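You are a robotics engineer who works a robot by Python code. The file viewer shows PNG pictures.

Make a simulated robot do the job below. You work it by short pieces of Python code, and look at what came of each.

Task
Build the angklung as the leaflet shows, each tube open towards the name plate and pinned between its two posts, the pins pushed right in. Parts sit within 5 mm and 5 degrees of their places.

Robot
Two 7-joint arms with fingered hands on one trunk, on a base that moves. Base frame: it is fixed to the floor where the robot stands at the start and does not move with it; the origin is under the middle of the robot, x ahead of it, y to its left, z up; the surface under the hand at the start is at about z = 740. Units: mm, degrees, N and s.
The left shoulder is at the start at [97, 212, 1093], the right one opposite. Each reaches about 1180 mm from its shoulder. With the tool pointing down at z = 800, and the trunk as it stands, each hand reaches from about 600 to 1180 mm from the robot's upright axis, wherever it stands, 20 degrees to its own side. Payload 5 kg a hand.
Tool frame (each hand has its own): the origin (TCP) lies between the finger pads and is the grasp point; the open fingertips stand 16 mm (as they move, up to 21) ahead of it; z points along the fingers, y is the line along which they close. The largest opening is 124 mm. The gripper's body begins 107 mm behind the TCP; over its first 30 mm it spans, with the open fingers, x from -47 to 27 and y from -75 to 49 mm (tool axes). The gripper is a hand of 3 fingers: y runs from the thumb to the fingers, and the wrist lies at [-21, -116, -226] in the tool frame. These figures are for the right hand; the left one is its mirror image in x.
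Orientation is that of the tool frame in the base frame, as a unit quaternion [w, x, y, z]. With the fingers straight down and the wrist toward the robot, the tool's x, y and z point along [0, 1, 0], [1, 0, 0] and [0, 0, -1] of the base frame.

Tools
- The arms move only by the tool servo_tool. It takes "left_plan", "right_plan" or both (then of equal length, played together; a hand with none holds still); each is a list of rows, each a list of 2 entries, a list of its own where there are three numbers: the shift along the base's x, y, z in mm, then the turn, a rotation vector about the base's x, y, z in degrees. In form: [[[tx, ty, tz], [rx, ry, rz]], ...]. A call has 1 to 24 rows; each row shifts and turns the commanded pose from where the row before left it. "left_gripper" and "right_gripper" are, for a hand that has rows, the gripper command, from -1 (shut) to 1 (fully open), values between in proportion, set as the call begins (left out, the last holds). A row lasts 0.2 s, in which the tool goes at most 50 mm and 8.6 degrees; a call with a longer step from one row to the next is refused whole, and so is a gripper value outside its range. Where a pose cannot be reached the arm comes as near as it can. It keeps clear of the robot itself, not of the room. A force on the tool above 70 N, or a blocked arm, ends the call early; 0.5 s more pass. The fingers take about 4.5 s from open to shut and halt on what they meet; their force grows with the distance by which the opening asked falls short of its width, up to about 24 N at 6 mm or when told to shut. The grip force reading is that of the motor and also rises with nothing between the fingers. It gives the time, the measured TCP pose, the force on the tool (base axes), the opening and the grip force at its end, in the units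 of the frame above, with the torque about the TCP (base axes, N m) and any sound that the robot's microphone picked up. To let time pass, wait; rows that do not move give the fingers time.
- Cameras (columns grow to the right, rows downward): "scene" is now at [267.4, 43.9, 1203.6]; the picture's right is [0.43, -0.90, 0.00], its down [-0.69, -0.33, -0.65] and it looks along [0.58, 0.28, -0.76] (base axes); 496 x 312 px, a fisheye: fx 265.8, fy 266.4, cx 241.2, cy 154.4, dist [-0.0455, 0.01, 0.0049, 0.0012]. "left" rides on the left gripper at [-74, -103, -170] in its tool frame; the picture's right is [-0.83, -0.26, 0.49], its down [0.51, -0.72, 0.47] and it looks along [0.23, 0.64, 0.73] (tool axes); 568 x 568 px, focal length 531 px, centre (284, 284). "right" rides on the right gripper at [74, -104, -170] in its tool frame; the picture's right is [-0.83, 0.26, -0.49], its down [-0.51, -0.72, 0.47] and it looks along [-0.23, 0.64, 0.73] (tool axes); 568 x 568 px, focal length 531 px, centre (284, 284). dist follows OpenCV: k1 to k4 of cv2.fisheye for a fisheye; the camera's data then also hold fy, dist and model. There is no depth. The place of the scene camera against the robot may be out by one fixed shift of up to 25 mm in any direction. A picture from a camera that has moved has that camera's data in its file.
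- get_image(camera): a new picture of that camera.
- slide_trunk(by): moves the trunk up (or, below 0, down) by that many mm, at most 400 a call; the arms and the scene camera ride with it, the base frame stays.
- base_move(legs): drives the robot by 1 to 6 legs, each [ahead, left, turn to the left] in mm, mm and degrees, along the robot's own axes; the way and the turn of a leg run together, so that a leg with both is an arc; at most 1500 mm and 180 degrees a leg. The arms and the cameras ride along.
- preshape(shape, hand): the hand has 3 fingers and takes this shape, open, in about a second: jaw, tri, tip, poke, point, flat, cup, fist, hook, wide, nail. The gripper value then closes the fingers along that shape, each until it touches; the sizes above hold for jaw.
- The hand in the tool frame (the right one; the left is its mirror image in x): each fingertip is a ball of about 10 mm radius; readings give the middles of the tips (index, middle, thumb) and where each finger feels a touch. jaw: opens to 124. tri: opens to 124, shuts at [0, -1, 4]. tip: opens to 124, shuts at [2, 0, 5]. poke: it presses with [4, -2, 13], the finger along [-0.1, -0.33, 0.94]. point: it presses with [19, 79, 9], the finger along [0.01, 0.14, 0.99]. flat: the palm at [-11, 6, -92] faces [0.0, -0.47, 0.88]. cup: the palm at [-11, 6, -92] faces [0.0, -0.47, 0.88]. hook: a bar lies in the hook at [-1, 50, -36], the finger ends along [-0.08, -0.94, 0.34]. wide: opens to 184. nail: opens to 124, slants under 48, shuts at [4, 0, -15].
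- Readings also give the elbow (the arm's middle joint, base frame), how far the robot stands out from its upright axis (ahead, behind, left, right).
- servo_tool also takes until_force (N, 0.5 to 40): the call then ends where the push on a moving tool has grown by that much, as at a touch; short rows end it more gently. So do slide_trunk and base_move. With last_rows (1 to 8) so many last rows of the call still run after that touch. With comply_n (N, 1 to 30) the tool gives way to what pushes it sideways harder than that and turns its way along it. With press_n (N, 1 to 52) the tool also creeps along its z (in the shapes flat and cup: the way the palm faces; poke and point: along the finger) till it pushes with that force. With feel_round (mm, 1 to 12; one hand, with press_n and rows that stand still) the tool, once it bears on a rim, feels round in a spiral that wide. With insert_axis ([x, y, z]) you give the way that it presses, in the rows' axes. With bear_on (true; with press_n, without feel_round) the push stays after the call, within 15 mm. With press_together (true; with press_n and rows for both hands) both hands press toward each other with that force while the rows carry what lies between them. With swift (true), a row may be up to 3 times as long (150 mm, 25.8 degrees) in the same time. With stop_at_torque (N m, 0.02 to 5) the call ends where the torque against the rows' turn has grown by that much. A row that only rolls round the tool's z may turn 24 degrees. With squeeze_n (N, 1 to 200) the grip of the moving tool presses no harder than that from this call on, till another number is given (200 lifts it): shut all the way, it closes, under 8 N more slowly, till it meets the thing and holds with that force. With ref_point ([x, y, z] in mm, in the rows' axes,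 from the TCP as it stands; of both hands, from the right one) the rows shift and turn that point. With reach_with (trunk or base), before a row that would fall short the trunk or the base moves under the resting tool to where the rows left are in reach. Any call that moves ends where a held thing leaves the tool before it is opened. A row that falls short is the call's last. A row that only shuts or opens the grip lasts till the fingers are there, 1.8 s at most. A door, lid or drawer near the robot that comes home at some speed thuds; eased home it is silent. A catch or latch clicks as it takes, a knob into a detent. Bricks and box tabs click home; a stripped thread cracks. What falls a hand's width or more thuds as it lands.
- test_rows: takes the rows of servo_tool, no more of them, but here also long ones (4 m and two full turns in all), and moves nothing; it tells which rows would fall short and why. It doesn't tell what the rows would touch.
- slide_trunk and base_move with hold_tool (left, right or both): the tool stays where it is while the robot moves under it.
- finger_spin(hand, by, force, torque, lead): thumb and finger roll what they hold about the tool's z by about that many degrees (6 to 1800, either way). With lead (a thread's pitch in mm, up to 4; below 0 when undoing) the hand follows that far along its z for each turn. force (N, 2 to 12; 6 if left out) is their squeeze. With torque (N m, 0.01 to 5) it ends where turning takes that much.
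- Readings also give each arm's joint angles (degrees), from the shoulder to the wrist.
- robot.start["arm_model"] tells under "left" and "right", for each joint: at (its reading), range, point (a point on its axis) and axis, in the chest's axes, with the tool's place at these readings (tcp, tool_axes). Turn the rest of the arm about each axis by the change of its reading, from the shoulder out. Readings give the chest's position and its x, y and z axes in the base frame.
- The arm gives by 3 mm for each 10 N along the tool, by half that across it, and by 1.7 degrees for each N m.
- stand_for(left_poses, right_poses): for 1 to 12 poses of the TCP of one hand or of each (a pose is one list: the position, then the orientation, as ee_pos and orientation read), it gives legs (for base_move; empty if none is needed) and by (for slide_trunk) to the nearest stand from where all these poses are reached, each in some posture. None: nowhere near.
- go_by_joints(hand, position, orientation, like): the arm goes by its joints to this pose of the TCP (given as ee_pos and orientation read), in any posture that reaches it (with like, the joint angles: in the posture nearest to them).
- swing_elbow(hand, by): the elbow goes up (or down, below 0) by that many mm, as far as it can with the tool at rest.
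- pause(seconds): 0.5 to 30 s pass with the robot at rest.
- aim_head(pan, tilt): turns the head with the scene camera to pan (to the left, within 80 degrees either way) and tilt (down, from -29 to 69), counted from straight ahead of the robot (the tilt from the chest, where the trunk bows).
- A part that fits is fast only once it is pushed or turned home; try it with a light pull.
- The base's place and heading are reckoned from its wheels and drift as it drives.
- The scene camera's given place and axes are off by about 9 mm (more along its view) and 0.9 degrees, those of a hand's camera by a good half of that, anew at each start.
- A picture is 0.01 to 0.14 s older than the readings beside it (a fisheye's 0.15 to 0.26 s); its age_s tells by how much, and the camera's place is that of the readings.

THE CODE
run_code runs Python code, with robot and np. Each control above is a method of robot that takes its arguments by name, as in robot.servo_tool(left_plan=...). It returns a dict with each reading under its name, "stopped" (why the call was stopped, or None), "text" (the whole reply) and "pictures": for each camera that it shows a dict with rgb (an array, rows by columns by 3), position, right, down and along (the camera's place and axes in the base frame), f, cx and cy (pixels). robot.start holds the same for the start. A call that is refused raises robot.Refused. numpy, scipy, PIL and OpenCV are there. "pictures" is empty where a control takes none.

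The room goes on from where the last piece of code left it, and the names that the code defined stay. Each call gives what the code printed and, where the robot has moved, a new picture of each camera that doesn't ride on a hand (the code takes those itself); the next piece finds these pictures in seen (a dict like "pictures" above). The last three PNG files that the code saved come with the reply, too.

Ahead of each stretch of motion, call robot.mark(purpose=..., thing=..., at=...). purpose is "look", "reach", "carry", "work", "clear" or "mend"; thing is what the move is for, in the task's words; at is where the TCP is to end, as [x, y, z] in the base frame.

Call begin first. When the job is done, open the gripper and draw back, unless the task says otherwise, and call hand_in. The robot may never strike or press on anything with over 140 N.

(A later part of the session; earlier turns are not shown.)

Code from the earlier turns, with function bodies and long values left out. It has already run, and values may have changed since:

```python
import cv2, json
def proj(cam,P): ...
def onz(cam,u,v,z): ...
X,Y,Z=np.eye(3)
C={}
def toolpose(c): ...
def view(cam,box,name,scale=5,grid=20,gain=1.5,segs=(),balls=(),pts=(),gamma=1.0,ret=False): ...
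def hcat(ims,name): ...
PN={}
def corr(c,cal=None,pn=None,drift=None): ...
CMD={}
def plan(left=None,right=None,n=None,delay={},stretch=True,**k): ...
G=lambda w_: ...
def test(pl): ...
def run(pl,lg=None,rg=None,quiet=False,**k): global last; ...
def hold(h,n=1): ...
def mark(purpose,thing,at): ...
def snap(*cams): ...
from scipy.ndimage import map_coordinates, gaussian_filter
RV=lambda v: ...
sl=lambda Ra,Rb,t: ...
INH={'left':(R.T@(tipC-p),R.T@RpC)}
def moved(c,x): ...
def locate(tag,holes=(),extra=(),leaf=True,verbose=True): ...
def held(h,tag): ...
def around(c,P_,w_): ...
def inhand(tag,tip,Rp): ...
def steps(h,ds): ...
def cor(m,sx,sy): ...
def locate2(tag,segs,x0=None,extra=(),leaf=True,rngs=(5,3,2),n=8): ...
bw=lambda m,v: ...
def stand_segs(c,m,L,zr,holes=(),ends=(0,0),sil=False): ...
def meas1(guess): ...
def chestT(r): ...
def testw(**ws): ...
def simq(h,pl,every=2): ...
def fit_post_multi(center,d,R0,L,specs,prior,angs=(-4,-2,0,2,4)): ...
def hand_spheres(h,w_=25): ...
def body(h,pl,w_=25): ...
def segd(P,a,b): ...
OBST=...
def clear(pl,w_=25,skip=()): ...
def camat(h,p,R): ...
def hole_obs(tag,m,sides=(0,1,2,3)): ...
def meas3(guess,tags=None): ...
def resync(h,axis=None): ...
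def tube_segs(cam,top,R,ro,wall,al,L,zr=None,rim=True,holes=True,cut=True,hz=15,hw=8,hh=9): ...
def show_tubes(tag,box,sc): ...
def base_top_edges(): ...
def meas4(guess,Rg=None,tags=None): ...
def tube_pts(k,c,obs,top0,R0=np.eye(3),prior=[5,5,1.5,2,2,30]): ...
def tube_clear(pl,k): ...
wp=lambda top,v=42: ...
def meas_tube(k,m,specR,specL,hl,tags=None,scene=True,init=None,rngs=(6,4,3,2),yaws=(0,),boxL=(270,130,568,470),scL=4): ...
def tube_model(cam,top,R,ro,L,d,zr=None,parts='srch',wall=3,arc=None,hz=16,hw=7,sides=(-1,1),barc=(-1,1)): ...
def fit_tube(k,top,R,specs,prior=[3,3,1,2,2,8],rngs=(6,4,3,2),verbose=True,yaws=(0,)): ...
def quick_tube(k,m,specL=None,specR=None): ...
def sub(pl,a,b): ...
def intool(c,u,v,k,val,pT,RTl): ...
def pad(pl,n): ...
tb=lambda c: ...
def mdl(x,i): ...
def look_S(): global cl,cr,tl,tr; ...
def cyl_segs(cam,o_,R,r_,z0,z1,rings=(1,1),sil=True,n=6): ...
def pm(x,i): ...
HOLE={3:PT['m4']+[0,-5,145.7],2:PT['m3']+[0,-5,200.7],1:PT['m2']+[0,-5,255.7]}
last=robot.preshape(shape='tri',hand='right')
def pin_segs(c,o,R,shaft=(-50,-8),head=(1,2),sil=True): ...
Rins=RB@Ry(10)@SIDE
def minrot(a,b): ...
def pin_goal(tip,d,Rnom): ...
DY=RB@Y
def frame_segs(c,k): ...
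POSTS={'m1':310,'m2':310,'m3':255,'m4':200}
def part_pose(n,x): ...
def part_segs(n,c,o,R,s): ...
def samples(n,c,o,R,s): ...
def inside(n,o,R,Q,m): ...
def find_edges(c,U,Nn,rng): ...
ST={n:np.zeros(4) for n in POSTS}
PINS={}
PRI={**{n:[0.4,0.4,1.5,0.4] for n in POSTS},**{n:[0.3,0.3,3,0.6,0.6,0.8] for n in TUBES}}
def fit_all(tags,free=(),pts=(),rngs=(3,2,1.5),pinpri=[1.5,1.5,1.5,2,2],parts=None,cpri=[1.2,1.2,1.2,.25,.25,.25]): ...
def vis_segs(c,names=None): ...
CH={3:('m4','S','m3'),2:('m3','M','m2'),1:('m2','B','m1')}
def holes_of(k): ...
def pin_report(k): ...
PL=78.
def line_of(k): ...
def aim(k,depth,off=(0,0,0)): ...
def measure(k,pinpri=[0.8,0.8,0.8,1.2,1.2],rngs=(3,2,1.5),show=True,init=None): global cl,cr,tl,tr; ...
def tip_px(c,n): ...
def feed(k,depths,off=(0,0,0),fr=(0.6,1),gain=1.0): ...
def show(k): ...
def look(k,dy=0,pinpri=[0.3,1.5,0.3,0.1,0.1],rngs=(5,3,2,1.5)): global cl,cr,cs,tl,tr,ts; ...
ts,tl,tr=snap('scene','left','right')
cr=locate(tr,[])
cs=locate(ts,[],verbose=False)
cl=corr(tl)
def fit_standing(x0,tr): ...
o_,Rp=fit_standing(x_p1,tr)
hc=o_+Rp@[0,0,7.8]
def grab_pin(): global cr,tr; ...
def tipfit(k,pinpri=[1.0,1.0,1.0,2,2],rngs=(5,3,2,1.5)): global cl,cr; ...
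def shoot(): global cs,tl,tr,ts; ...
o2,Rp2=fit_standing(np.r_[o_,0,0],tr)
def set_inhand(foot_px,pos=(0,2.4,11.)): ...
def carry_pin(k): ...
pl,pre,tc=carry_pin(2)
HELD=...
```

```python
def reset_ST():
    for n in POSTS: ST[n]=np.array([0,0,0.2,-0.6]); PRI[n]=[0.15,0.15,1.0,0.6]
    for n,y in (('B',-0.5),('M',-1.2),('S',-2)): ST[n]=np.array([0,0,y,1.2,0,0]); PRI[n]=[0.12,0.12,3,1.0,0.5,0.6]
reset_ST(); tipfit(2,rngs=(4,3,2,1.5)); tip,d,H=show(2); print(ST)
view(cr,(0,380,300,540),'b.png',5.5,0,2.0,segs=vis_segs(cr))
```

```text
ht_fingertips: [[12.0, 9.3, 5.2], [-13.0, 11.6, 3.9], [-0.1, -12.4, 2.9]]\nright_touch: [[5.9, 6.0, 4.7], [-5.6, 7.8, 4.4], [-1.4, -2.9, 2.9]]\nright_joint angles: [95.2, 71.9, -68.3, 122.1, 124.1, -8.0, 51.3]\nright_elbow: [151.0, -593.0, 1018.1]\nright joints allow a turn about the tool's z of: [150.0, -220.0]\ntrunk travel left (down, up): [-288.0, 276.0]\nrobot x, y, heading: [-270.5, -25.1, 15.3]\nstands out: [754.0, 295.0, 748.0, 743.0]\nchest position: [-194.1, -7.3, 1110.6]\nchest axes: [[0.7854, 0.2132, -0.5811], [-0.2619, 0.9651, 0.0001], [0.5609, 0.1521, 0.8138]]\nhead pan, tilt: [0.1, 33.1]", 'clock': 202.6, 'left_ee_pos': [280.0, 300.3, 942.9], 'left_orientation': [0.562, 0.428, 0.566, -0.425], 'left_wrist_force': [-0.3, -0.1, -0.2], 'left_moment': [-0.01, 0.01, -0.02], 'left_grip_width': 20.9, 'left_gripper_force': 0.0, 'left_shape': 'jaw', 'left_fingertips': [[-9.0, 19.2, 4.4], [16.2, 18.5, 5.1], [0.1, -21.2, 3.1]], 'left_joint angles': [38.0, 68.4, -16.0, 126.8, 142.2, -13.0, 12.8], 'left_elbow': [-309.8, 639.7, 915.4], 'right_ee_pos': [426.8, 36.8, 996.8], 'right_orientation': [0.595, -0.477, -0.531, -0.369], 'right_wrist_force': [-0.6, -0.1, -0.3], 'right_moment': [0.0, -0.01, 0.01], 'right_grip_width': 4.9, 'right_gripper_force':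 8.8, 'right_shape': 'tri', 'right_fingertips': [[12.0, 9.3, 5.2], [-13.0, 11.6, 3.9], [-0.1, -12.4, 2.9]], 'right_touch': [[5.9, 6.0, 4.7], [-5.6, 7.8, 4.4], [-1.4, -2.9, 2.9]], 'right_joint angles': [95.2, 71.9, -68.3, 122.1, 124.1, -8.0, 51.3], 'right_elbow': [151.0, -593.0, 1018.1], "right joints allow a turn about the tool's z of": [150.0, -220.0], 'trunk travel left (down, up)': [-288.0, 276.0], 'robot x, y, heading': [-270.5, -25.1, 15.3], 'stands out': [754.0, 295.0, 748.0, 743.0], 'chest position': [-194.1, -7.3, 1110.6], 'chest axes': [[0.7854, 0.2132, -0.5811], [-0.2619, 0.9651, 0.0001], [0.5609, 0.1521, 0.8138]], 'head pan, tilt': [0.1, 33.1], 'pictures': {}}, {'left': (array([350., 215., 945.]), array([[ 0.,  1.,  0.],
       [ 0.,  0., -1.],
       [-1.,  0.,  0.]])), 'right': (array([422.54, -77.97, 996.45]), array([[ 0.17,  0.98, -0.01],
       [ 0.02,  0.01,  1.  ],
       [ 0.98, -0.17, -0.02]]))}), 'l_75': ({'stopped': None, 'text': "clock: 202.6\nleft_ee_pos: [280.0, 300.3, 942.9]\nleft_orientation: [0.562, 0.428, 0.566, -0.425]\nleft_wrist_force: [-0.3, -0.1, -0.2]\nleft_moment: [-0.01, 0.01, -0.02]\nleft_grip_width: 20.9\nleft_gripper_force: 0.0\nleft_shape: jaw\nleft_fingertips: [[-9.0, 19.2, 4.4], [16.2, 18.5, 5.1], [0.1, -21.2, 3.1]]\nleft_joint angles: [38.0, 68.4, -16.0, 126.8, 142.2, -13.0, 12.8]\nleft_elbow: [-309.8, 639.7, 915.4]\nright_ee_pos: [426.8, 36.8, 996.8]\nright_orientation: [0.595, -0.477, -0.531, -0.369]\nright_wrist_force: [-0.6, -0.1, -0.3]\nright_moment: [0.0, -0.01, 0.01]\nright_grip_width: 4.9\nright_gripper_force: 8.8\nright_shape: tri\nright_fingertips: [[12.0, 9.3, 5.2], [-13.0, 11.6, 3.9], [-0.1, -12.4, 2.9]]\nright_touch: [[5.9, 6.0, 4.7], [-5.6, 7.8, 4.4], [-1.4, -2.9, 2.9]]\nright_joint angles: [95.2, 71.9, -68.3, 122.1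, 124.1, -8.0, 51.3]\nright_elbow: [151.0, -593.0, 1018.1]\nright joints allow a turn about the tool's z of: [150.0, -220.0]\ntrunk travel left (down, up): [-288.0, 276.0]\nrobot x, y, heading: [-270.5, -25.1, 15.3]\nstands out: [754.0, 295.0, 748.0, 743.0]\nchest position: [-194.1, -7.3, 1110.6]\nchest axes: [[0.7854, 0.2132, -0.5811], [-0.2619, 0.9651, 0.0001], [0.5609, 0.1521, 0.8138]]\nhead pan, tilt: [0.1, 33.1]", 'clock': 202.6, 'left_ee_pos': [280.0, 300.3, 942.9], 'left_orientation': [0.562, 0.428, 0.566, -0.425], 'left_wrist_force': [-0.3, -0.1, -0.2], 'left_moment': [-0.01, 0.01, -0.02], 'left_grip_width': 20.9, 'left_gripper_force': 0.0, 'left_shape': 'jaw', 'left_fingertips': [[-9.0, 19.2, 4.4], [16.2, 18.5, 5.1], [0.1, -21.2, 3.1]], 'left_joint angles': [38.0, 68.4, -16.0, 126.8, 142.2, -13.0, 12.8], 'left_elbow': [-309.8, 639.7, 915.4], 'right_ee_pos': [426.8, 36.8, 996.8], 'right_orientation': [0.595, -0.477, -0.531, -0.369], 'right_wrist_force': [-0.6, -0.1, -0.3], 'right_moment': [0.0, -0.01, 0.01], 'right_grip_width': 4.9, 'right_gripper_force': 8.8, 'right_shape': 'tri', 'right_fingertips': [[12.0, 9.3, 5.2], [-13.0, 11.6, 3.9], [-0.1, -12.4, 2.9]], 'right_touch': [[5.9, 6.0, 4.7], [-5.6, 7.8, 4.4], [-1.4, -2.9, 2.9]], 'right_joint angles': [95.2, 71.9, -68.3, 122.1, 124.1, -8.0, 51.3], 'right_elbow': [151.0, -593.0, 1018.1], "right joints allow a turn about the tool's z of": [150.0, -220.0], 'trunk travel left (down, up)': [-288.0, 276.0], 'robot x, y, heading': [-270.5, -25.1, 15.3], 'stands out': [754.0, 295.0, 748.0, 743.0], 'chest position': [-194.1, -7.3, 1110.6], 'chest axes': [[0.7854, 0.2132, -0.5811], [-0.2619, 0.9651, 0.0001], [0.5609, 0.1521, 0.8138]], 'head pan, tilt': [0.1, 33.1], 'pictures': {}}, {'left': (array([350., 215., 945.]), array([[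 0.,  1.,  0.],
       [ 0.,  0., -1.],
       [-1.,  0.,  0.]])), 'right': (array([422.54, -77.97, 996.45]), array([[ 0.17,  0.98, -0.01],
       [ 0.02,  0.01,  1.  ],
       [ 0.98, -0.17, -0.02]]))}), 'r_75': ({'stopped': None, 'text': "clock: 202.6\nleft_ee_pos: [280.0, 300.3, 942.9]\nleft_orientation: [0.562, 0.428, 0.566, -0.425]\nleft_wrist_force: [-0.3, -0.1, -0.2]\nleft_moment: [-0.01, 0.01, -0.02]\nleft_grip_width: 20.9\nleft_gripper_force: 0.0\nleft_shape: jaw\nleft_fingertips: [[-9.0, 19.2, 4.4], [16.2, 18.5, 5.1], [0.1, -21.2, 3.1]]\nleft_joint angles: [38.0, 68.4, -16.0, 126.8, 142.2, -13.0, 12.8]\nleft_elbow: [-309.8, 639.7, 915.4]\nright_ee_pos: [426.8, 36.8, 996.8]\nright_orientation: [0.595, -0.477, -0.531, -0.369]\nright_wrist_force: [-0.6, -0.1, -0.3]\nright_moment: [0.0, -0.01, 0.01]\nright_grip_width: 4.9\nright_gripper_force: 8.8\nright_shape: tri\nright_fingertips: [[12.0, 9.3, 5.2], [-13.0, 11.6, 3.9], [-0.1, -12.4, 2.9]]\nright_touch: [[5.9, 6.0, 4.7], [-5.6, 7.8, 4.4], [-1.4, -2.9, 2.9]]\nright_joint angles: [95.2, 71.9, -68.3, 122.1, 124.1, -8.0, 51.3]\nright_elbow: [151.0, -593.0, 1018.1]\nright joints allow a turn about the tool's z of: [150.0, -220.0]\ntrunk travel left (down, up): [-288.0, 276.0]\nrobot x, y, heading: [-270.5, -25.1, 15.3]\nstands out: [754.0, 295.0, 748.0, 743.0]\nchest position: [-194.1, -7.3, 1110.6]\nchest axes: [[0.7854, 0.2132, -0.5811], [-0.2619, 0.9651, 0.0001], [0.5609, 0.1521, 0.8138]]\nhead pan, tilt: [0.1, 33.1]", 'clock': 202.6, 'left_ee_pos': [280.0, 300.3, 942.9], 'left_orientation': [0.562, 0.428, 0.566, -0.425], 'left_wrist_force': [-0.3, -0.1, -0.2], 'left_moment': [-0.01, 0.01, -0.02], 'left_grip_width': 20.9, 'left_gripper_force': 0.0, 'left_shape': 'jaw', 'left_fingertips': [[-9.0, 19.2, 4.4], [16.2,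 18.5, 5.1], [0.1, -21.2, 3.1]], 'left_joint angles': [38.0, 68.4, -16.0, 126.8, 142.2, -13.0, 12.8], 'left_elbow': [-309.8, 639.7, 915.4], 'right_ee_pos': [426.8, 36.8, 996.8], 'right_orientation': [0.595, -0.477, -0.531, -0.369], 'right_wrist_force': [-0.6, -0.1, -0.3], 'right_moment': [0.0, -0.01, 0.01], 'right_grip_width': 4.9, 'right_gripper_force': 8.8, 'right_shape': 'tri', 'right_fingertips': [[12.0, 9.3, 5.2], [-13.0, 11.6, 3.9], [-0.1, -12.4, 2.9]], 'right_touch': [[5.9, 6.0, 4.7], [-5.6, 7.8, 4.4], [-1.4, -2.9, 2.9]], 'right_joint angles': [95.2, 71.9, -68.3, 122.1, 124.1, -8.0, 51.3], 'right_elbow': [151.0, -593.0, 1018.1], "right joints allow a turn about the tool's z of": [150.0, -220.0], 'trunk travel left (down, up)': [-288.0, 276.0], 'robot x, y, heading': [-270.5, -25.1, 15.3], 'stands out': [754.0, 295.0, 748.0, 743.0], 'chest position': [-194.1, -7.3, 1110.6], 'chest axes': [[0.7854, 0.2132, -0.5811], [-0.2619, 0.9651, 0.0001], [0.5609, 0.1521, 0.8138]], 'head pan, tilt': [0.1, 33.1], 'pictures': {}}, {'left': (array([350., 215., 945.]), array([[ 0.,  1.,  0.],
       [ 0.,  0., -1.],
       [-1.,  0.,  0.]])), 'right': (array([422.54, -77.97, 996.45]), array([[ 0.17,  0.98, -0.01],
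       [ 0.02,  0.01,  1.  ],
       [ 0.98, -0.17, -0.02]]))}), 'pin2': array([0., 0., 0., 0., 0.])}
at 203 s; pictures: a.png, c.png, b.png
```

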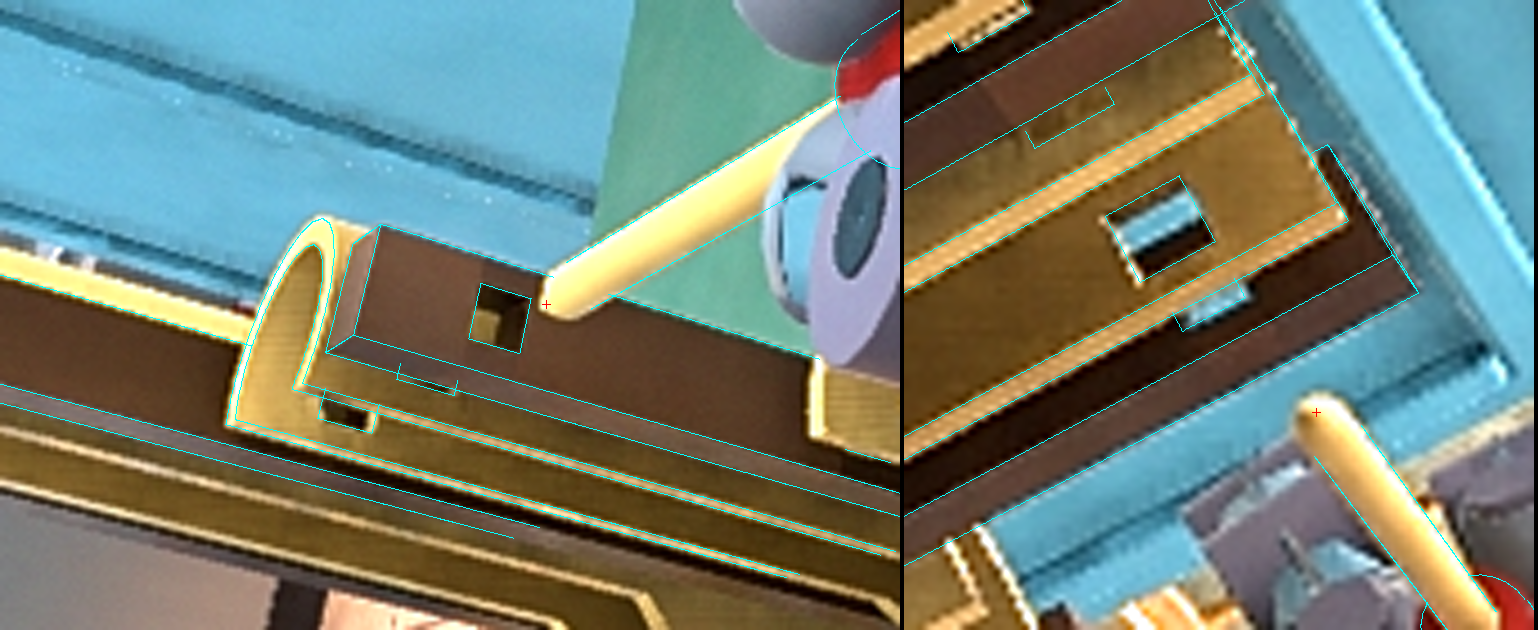

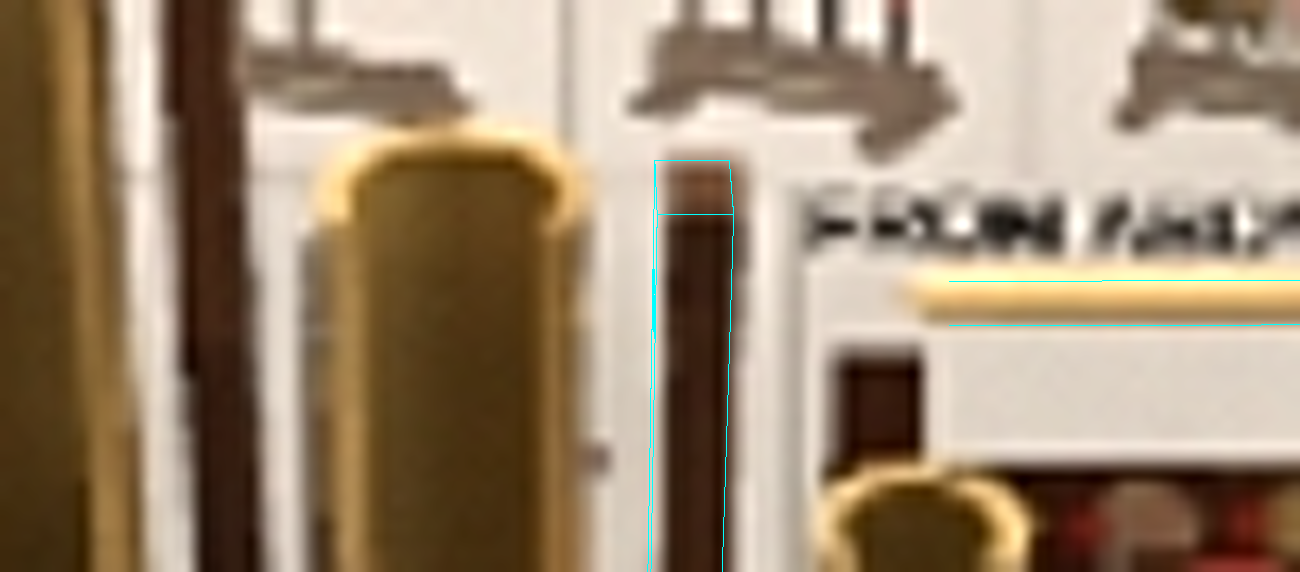

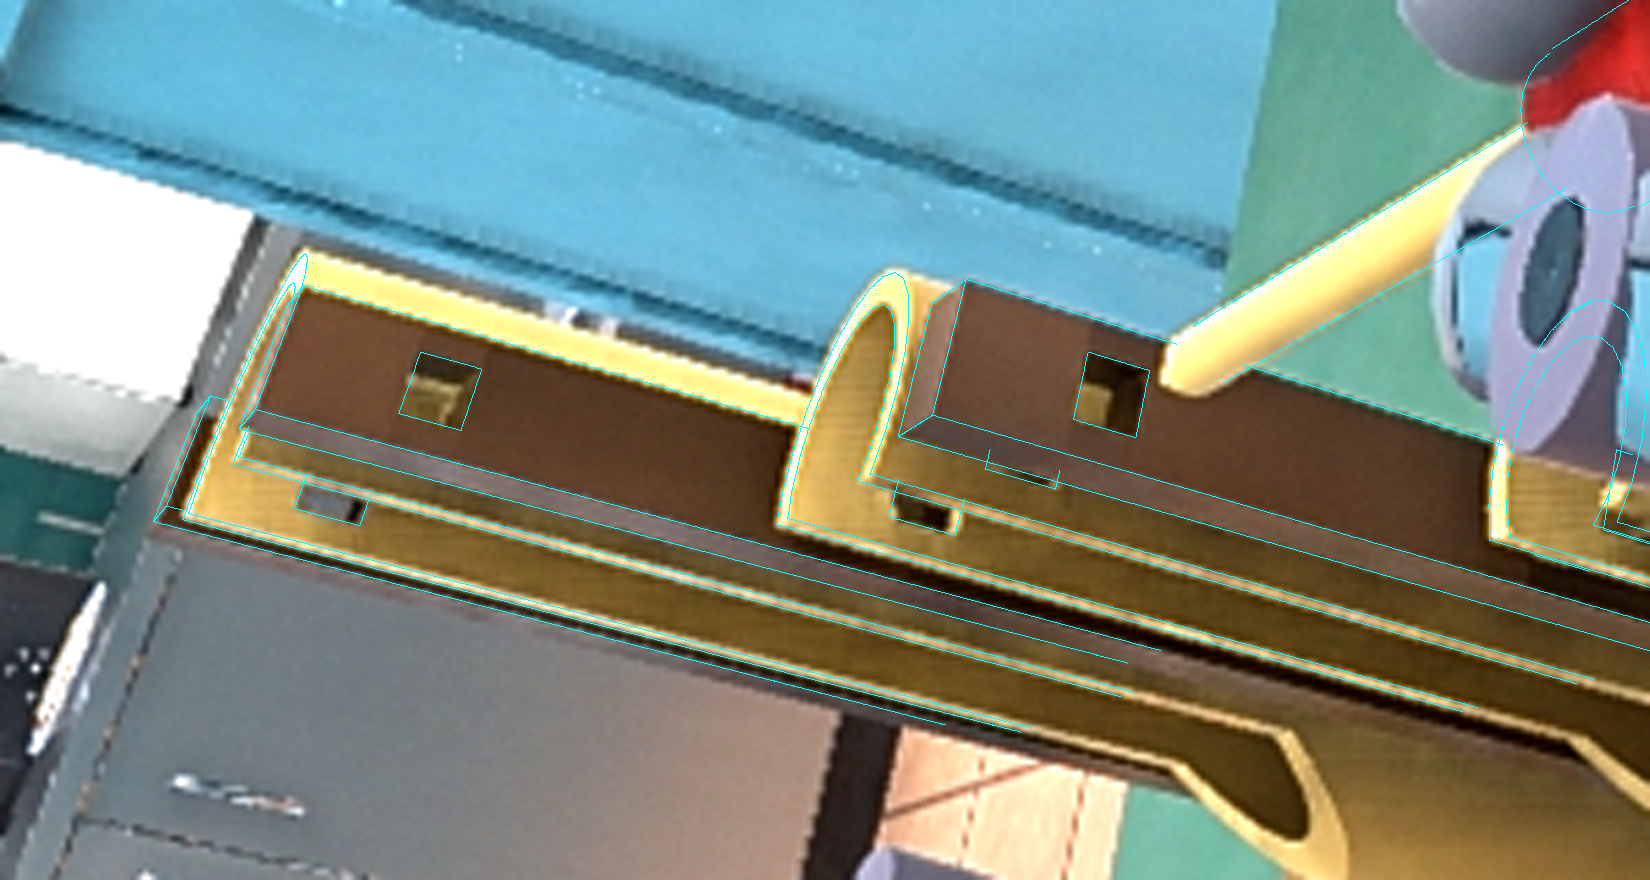

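```python
pin_report(2)
g=aim(2,-4.5)
mark('work','pin',g[0]+75*DY)
clear(plan(right=[g+(7,),(g[0]+75*DY,g[1])]),4,skip=('p3',))
run(pad(plan(right=[g+(7,)]),1))
shoot(); tipfit(2); tip,d,H=show(2)
```

```text
tip [420.61  10.   996.59] dir deg (X,Z) [-2.    0.51] tip depth -20.701858413261895 head gap 98.66502852894288
  hole [424.03  30.72 994.4 ] pin axis - hole [-4.14  2.38]
  hole [423.44  53.19 994.85] pin axis - hole [-4.33  2.13]
  hole [423.92  84.99 994.89] pin axis - hole [-5.92  2.37]
  hole [423.6   96.46 994.31] pin axis - hole [-6.01  3.06]
right [(10, 'p4', 5, 3), (11, 'TS', 7, 3), (23, 'TM', 7, 1), (66, 'p2', 7, 0)]
arms 184.0 (np.int64(7), np.int64(0), np.int64(10))
t 204.0 stopped: None
  right pos [422.57 -63.23 994.5 ] err [-0.98 -1.46 -0.68] rot err [0.27 0.14 0.02] F [ 0.73 -0.72  0.5 ] M [0.03 0.02 0.  ] w 4.9 gf 8.8
    q [111.8, 71.6, -87.8, 123.5, 115.6, -0.8, 62.0] elbow [   5. -609. 1058.] tips [[12.0, 9.3, 5.2], [-13.0, 11.6, 3.9], [-0.1, -12.4, 2.9]]
  | right_touch: [[6.2, 5.5, 5.0], [-5.9, 8.0, 3.7], [-1.2, -2.8, 3.0]]
  | right joints allow a turn about the tool's z of: [150.0, 0.0]
['s_76', 'l_76', 'r_76']
coarse (np.float64(0.0), np.float64(0.0))
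med 0.43 {'r_76': array([-0.19, -0.22, -0.46, -0.16,  0.09,  0.06]), 'l_76': array([ 0.94, -1.38,  0.32, -0.04, -0.03,  0.21])}
med 0.44 {'r_76': array([-0.22, -0.24, -0.42, -0.17,  0.08,  0.06]), 'l_76': array([ 1.  , -1.41,  0.4 , -0.03, -0.02,  0.2 ])}
in hand [-0.47  1.94 10.27] [-1.61  1.21] was [-0.56  2.28 10.86] [-1.57  1.43]
tip [423.68  26.28 992.82] dir deg (X,Z) [-0.16  0.09] tip depth -4.878974862048866 head gap 82.87856878574839
  hole [424.06  31.16 994.32] pin axis - hole [-0.39 -1.49]
  hole [423.5   53.42 994.83] pin axis - hole [ 0.11 -1.97]
  hole [424.    85.21 994.86] pin axis - hole [-0.48 -1.94]
  hole [423.7   96.52 994.2 ] pin axis - hole [-0.21 -1.27]
{'m3': array([-0.29,  0.01,  0.22, -1.15]), 'M': array([ 0.05,  0.08, -1.22,  0.91, -0.33,  1.47]), 'm2': array([-0.14,  0.01,  0.17, -1.25])} pin in tool [-0.47  1.94 10.27]
at 204 s; pictures: scene, a.png, c.png
```

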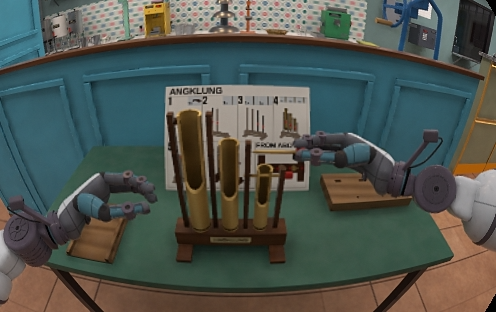

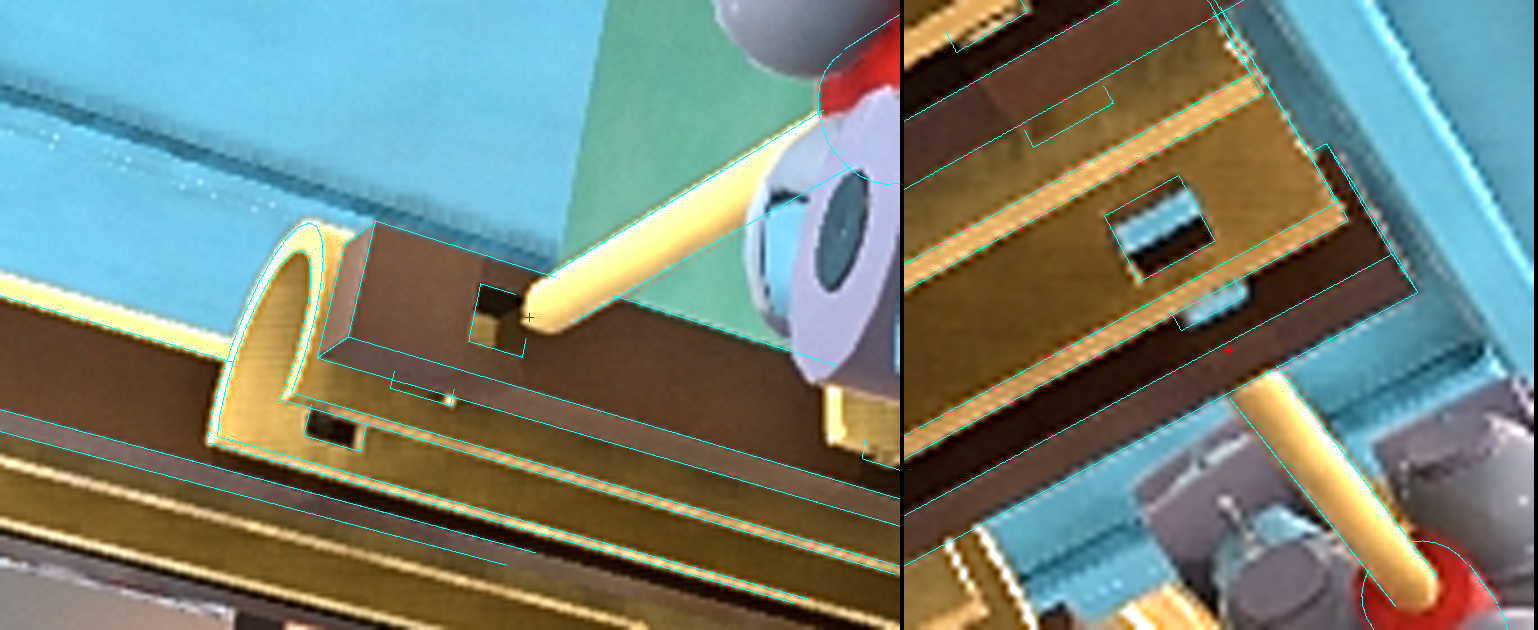

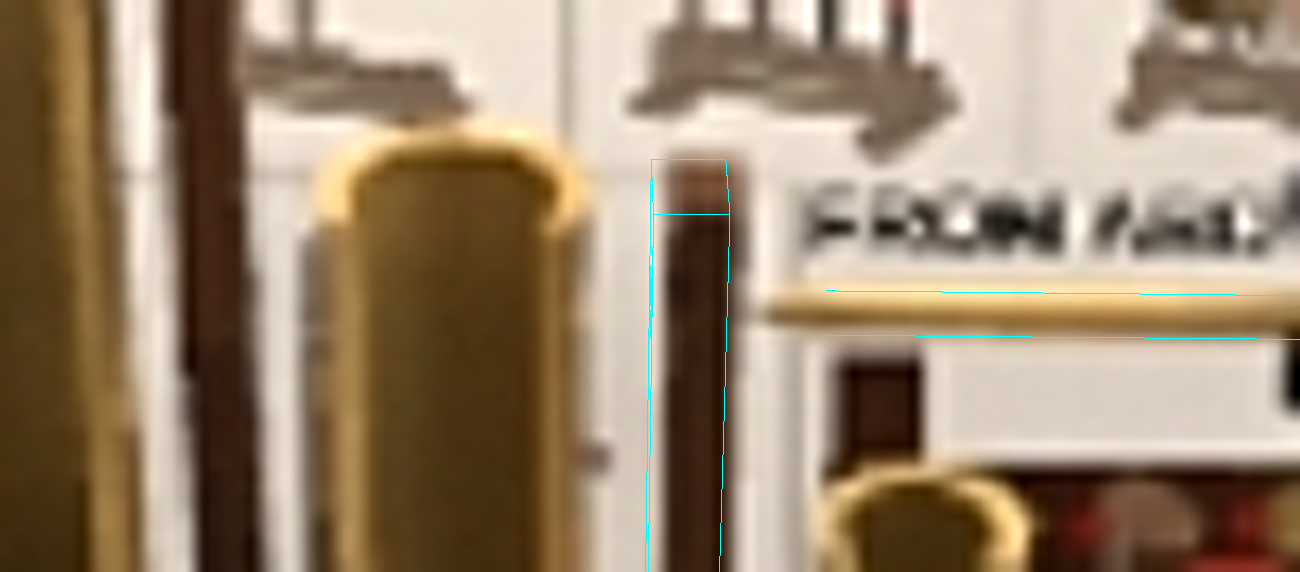

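```python
run(feed(2,[-4,-2.5,-0.8,1,3,5.5,9,13,16.5,19,21.5,24,27,31,35,38],off=(0,0,-0.4)),until_force=2)
if last['stopped']: resync('right',DY)
def remeasure(k,pri=[0.4,0.4,0.4,0.6,0.6]):
    global cr,cl
    for m in CH[k]: PRI[m][0]=PRI[m][1]=0.35
    shoot(); fit_all([tr,tl],pinpri=pri,rngs=(4,3,2,1.5)); cr,cl=corr(tr),corr(tl); return show(k)
tip,d,H=remeasure(2)
```

```text
t 207.6 stopped: None
  right pos [423.71 -20.58 996.5 ] err [-0.29 -1.7  -0.02] rot err [ 0.35  0.15 -0.26] F [-0.37 -0.21 -0.1 ] M [-0.01  0.02  0.  ] w 4.9 gf 9.1
    q [132.5, 65.8, -111.7, 124.6, 125.6, 9.1, 56.4] elbow [  50. -590. 1113.] tips [[12.0, 9.3, 5.2], [-13.0, 11.6, 3.9], [-0.1, -12.4, 2.9]]
  | right_touch: [[6.1, 6.2, 4.7], [-5.6, 8.1, 3.9], [-0.8, -3.0, 2.8]]
  | right joints allow a turn about the tool's z of: [150.0, -360.0]
['s_77', 'l_77', 'r_77']
med 0.44 {'r_77': array([-0.37,  0.06,  0.5 , -0.15,  0.14, -0.02]), 'l_77': array([ 1.14, -1.94,  0.68,  0.02, -0.  ,  0.24])}
tip [425.45  68.09 994.38] dir deg (X,Z) [ 0.38 -0.14] tip depth 33.63734969193355 head gap 44.35668955901962
  hole [424.99  34.45 994.38] pin axis - hole [0.23 0.09]
  hole [423.86  53.72 994.72] pin axis - hole [ 1.5 -0.3]
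  hole [424.37  85.51 994.76] pin axis - hole [ 1.19 -0.41]
  hole [423.65  96.78 994.05] pin axis - hole [1.99 0.26]
{'m3': array([-1.16,  0.26, -0.15, -1.12]), 'M': array([ 0.07,  0.19, -1.24,  0.8 , -0.37,  1.85]), 'm2': array([-0.21, -0.01,  0.25, -1.41])} pin in tool [-0.46  1.57  9.53]
at 208 s; pictures: scene, a.png, c.png
```

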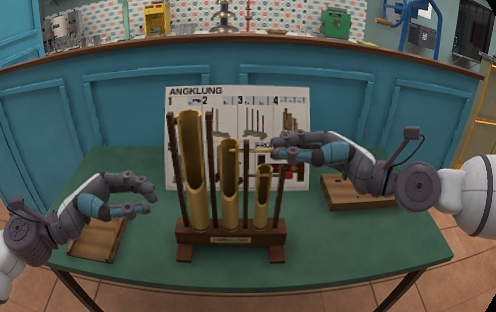

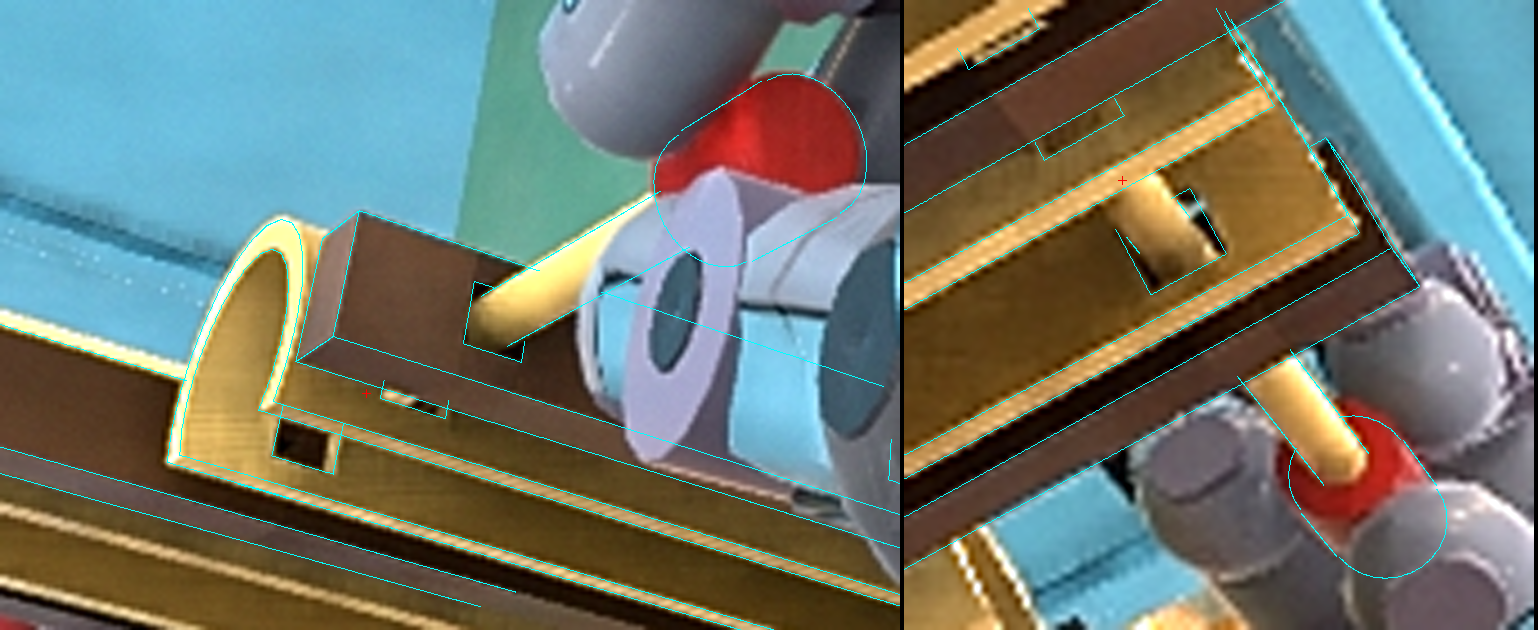

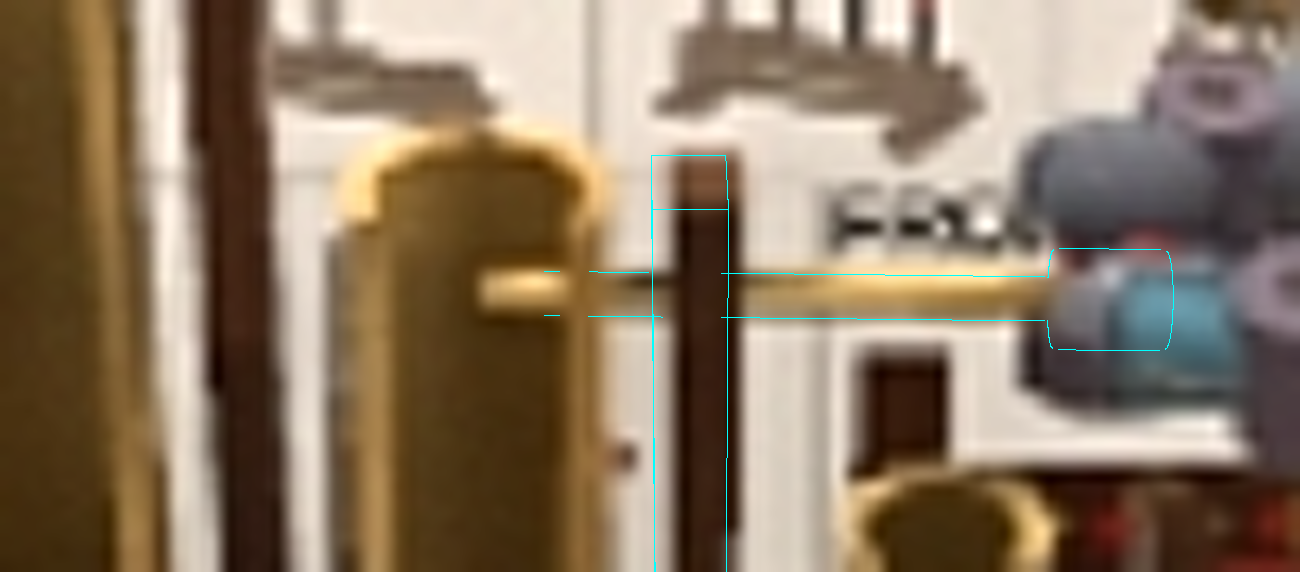

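```python
keep=ST['m3'].copy(); ST['m3']=np.array([-0.25,0,0.2,-1.15])
pl=feed(2,[39,43,47,50,52,54,56.5,59.5,62.5,64.5,66,67.5,69,71,73],gain=0.8); ST['m3']=keep*[0.7,0.3,1,1]
run(pl,until_force=2)
if last['stopped']: resync('right',DY)
tip,d,H=remeasure(2,[0.4,0.4,0.4,0.15,0.15])
hcat([view(cr,(130,340,330,490),'',4.5,0,2.0,ret=True),view(cs,(200,130,280,170),'',11,0,1.5,ret=True)],'b.png')
```

```text
t 211.1 stopped: None
  right pos [421.81  17.1  995.4 ] err [-1.56  0.08 -0.94] rot err [ 0.42  0.11 -0.2 ] F [1.08 0.53 0.9 ] M [ 0.02 -0.01  0.01] w 4.8 gf 9.0
    q [137.0, 60.7, -117.2, 125.1, 131.9, 14.3, 52.2] elbow [  82. -569. 1133.] tips [[13.3, 9.1, 4.5], [-13.0, 11.6, 3.9], [-0.1, -12.4, 2.9]]
  | right_touch: [[6.8, 6.4, 5.4], [-5.6, 7.6, 3.8], [-0.8, -3.2, 3.4]]
  | right joints allow a turn about the tool's z of: [150.0, -360.0]
['s_78', 'l_78', 'r_78']
med 0.49 {'r_78': array([ 0.69, -0.68, -0.47, -0.09,  0.16,  0.2 ]), 'l_78': array([ 1.32, -1.27,  0.5 , -0.04,  0.01,  0.18])}
tip [423.12 103.85 995.34] dir deg (X,Z) [-0.24  0.46] tip depth 70.3224435745725 head gap 7.674960530737003
  hole [424.1   33.53 994.47] pin axis - hole [-0.68  0.31]
  hole [423.69  53.28 994.82] pin axis - hole [-0.36  0.11]
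  hole [424.2   85.07 994.99] pin axis - hole [-1.   0.2]
  hole [423.74  96.51 994.34] pin axis - hole [-0.59  0.94]
{'m3': array([-0.92,  0.03, -0.45, -1.03]), 'M': array([ 0.31,  0.18, -1.23,  0.97, -0.47,  2.24]), 'm2': array([-0.14,  0.01,  0.31, -1.12])} pin in tool [-0.28  1.49  9.58]
at 211 s; pictures: scene, a.png, c.png, b.png
```

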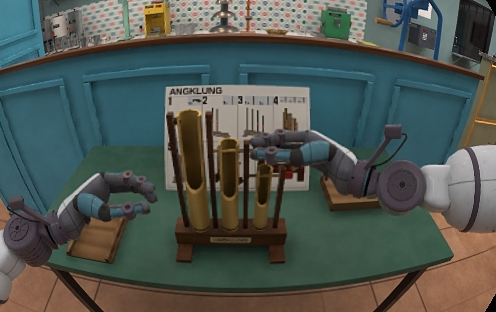

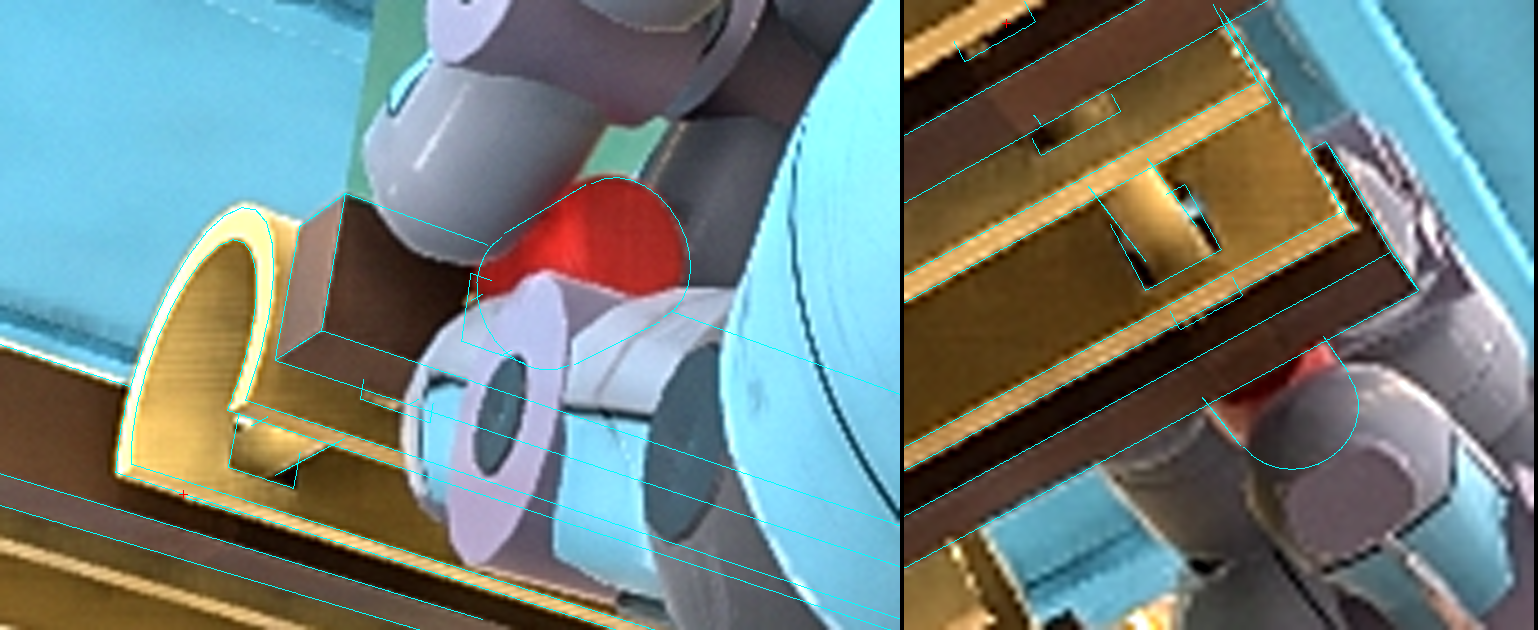

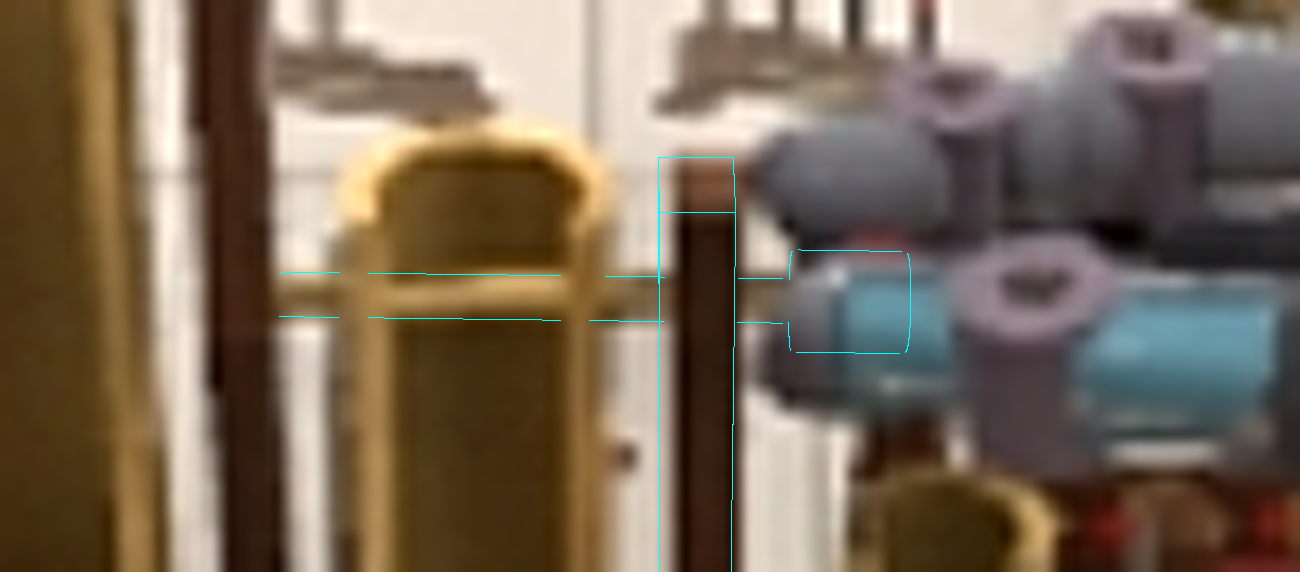

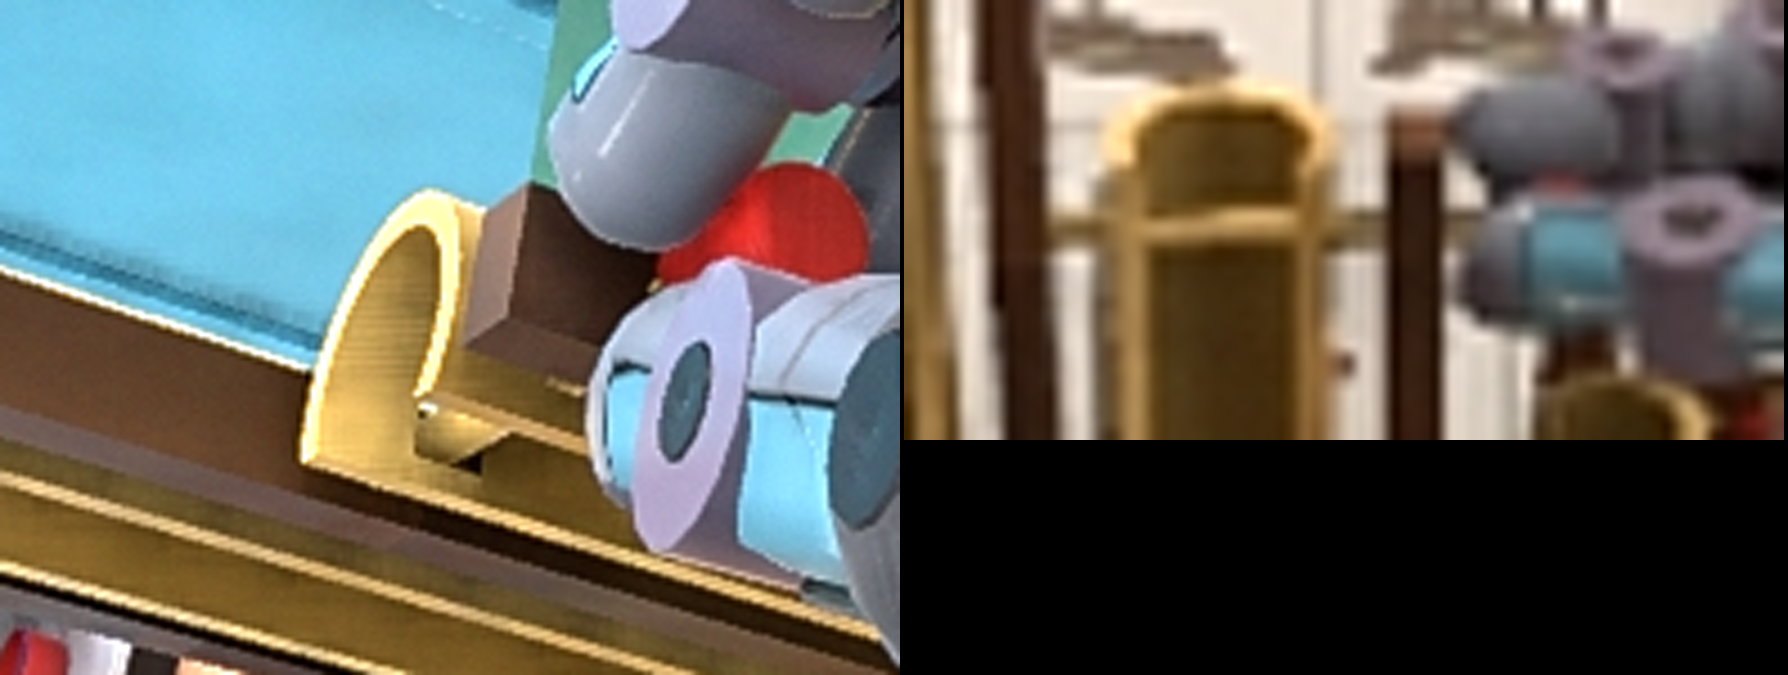

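```python
def regroup(k):
    global HELD
    run(hold('right',1),rg=G(14),quiet=True)
    run(steps('right',[DY*-s for s in (3,7,7,4,1.5)]),quiet=True)
    run(hold('right',1),rg=-1); HELD=None
    ST[CH[k][0]][:2]*=0.5
    return look(k,-0.5)
tip,d,H=regroup(2)
```

```text
t 215.3 stopped: None
  right pos [421.65  -5.17 996.6 ] err [-1.84  0.32  0.26] rot err [ 0.38  0.18 -0.13] F [-0.13 -0.48  0.1 ] M [-0.04 -0.02 -0.02] w 0.0 gf 8.8
    q [133.9, 64.1, -113.4, 124.8, 128.0, 10.6, 54.6] elbow [  61. -583. 1119.] tips [[12.3, 6.1, 4.6], [-12.2, 5.0, 5.5], [0.7, -9.8, 3.8]]
  | left_mean force: [0.0, -0.13, -0.01]
  | right_mean force: [0.11, -0.01, 0.04]
  | right joints allow a turn about the tool's z of: [150.0, -360.0]
['s_79', 'l_79', 'r_79']
med 0.43 {'r_79': array([-0.26, -0.79,  0.11, -0.3 ,  0.23,  0.16]), 'l_79': array([ 1.39, -1.23,  1.07,  0.01,  0.04,  0.16])}
tip [422.99 104.16 994.89] dir deg (X,Z) [-0.25  0.37] tip depth 73.40960723141637 head gap 4.588707716191192
  hole [424.29  30.76 994.69] pin axis - hole [-0.97 -0.28]
  hole [423.68  53.28 995.14] pin axis - hole [-0.46 -0.58]
  hole [424.21  85.07 995.34] pin axis - hole [-1.13 -0.57]
  hole [423.93  96.62 994.54] pin axis - hole [-0.9  0.3]
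{'m3': array([-0.19,  0.07,  0.08, -0.77]), 'M': array([ 0.36,  0.2 , -1.27,  1.3 , -0.55,  2.44]), 'm2': array([-0.17,  0.07,  0.23, -0.92])} pin in tool [-0.65  1.22 31.96]
at 215 s; pictures: scene, a.png, c.png
```

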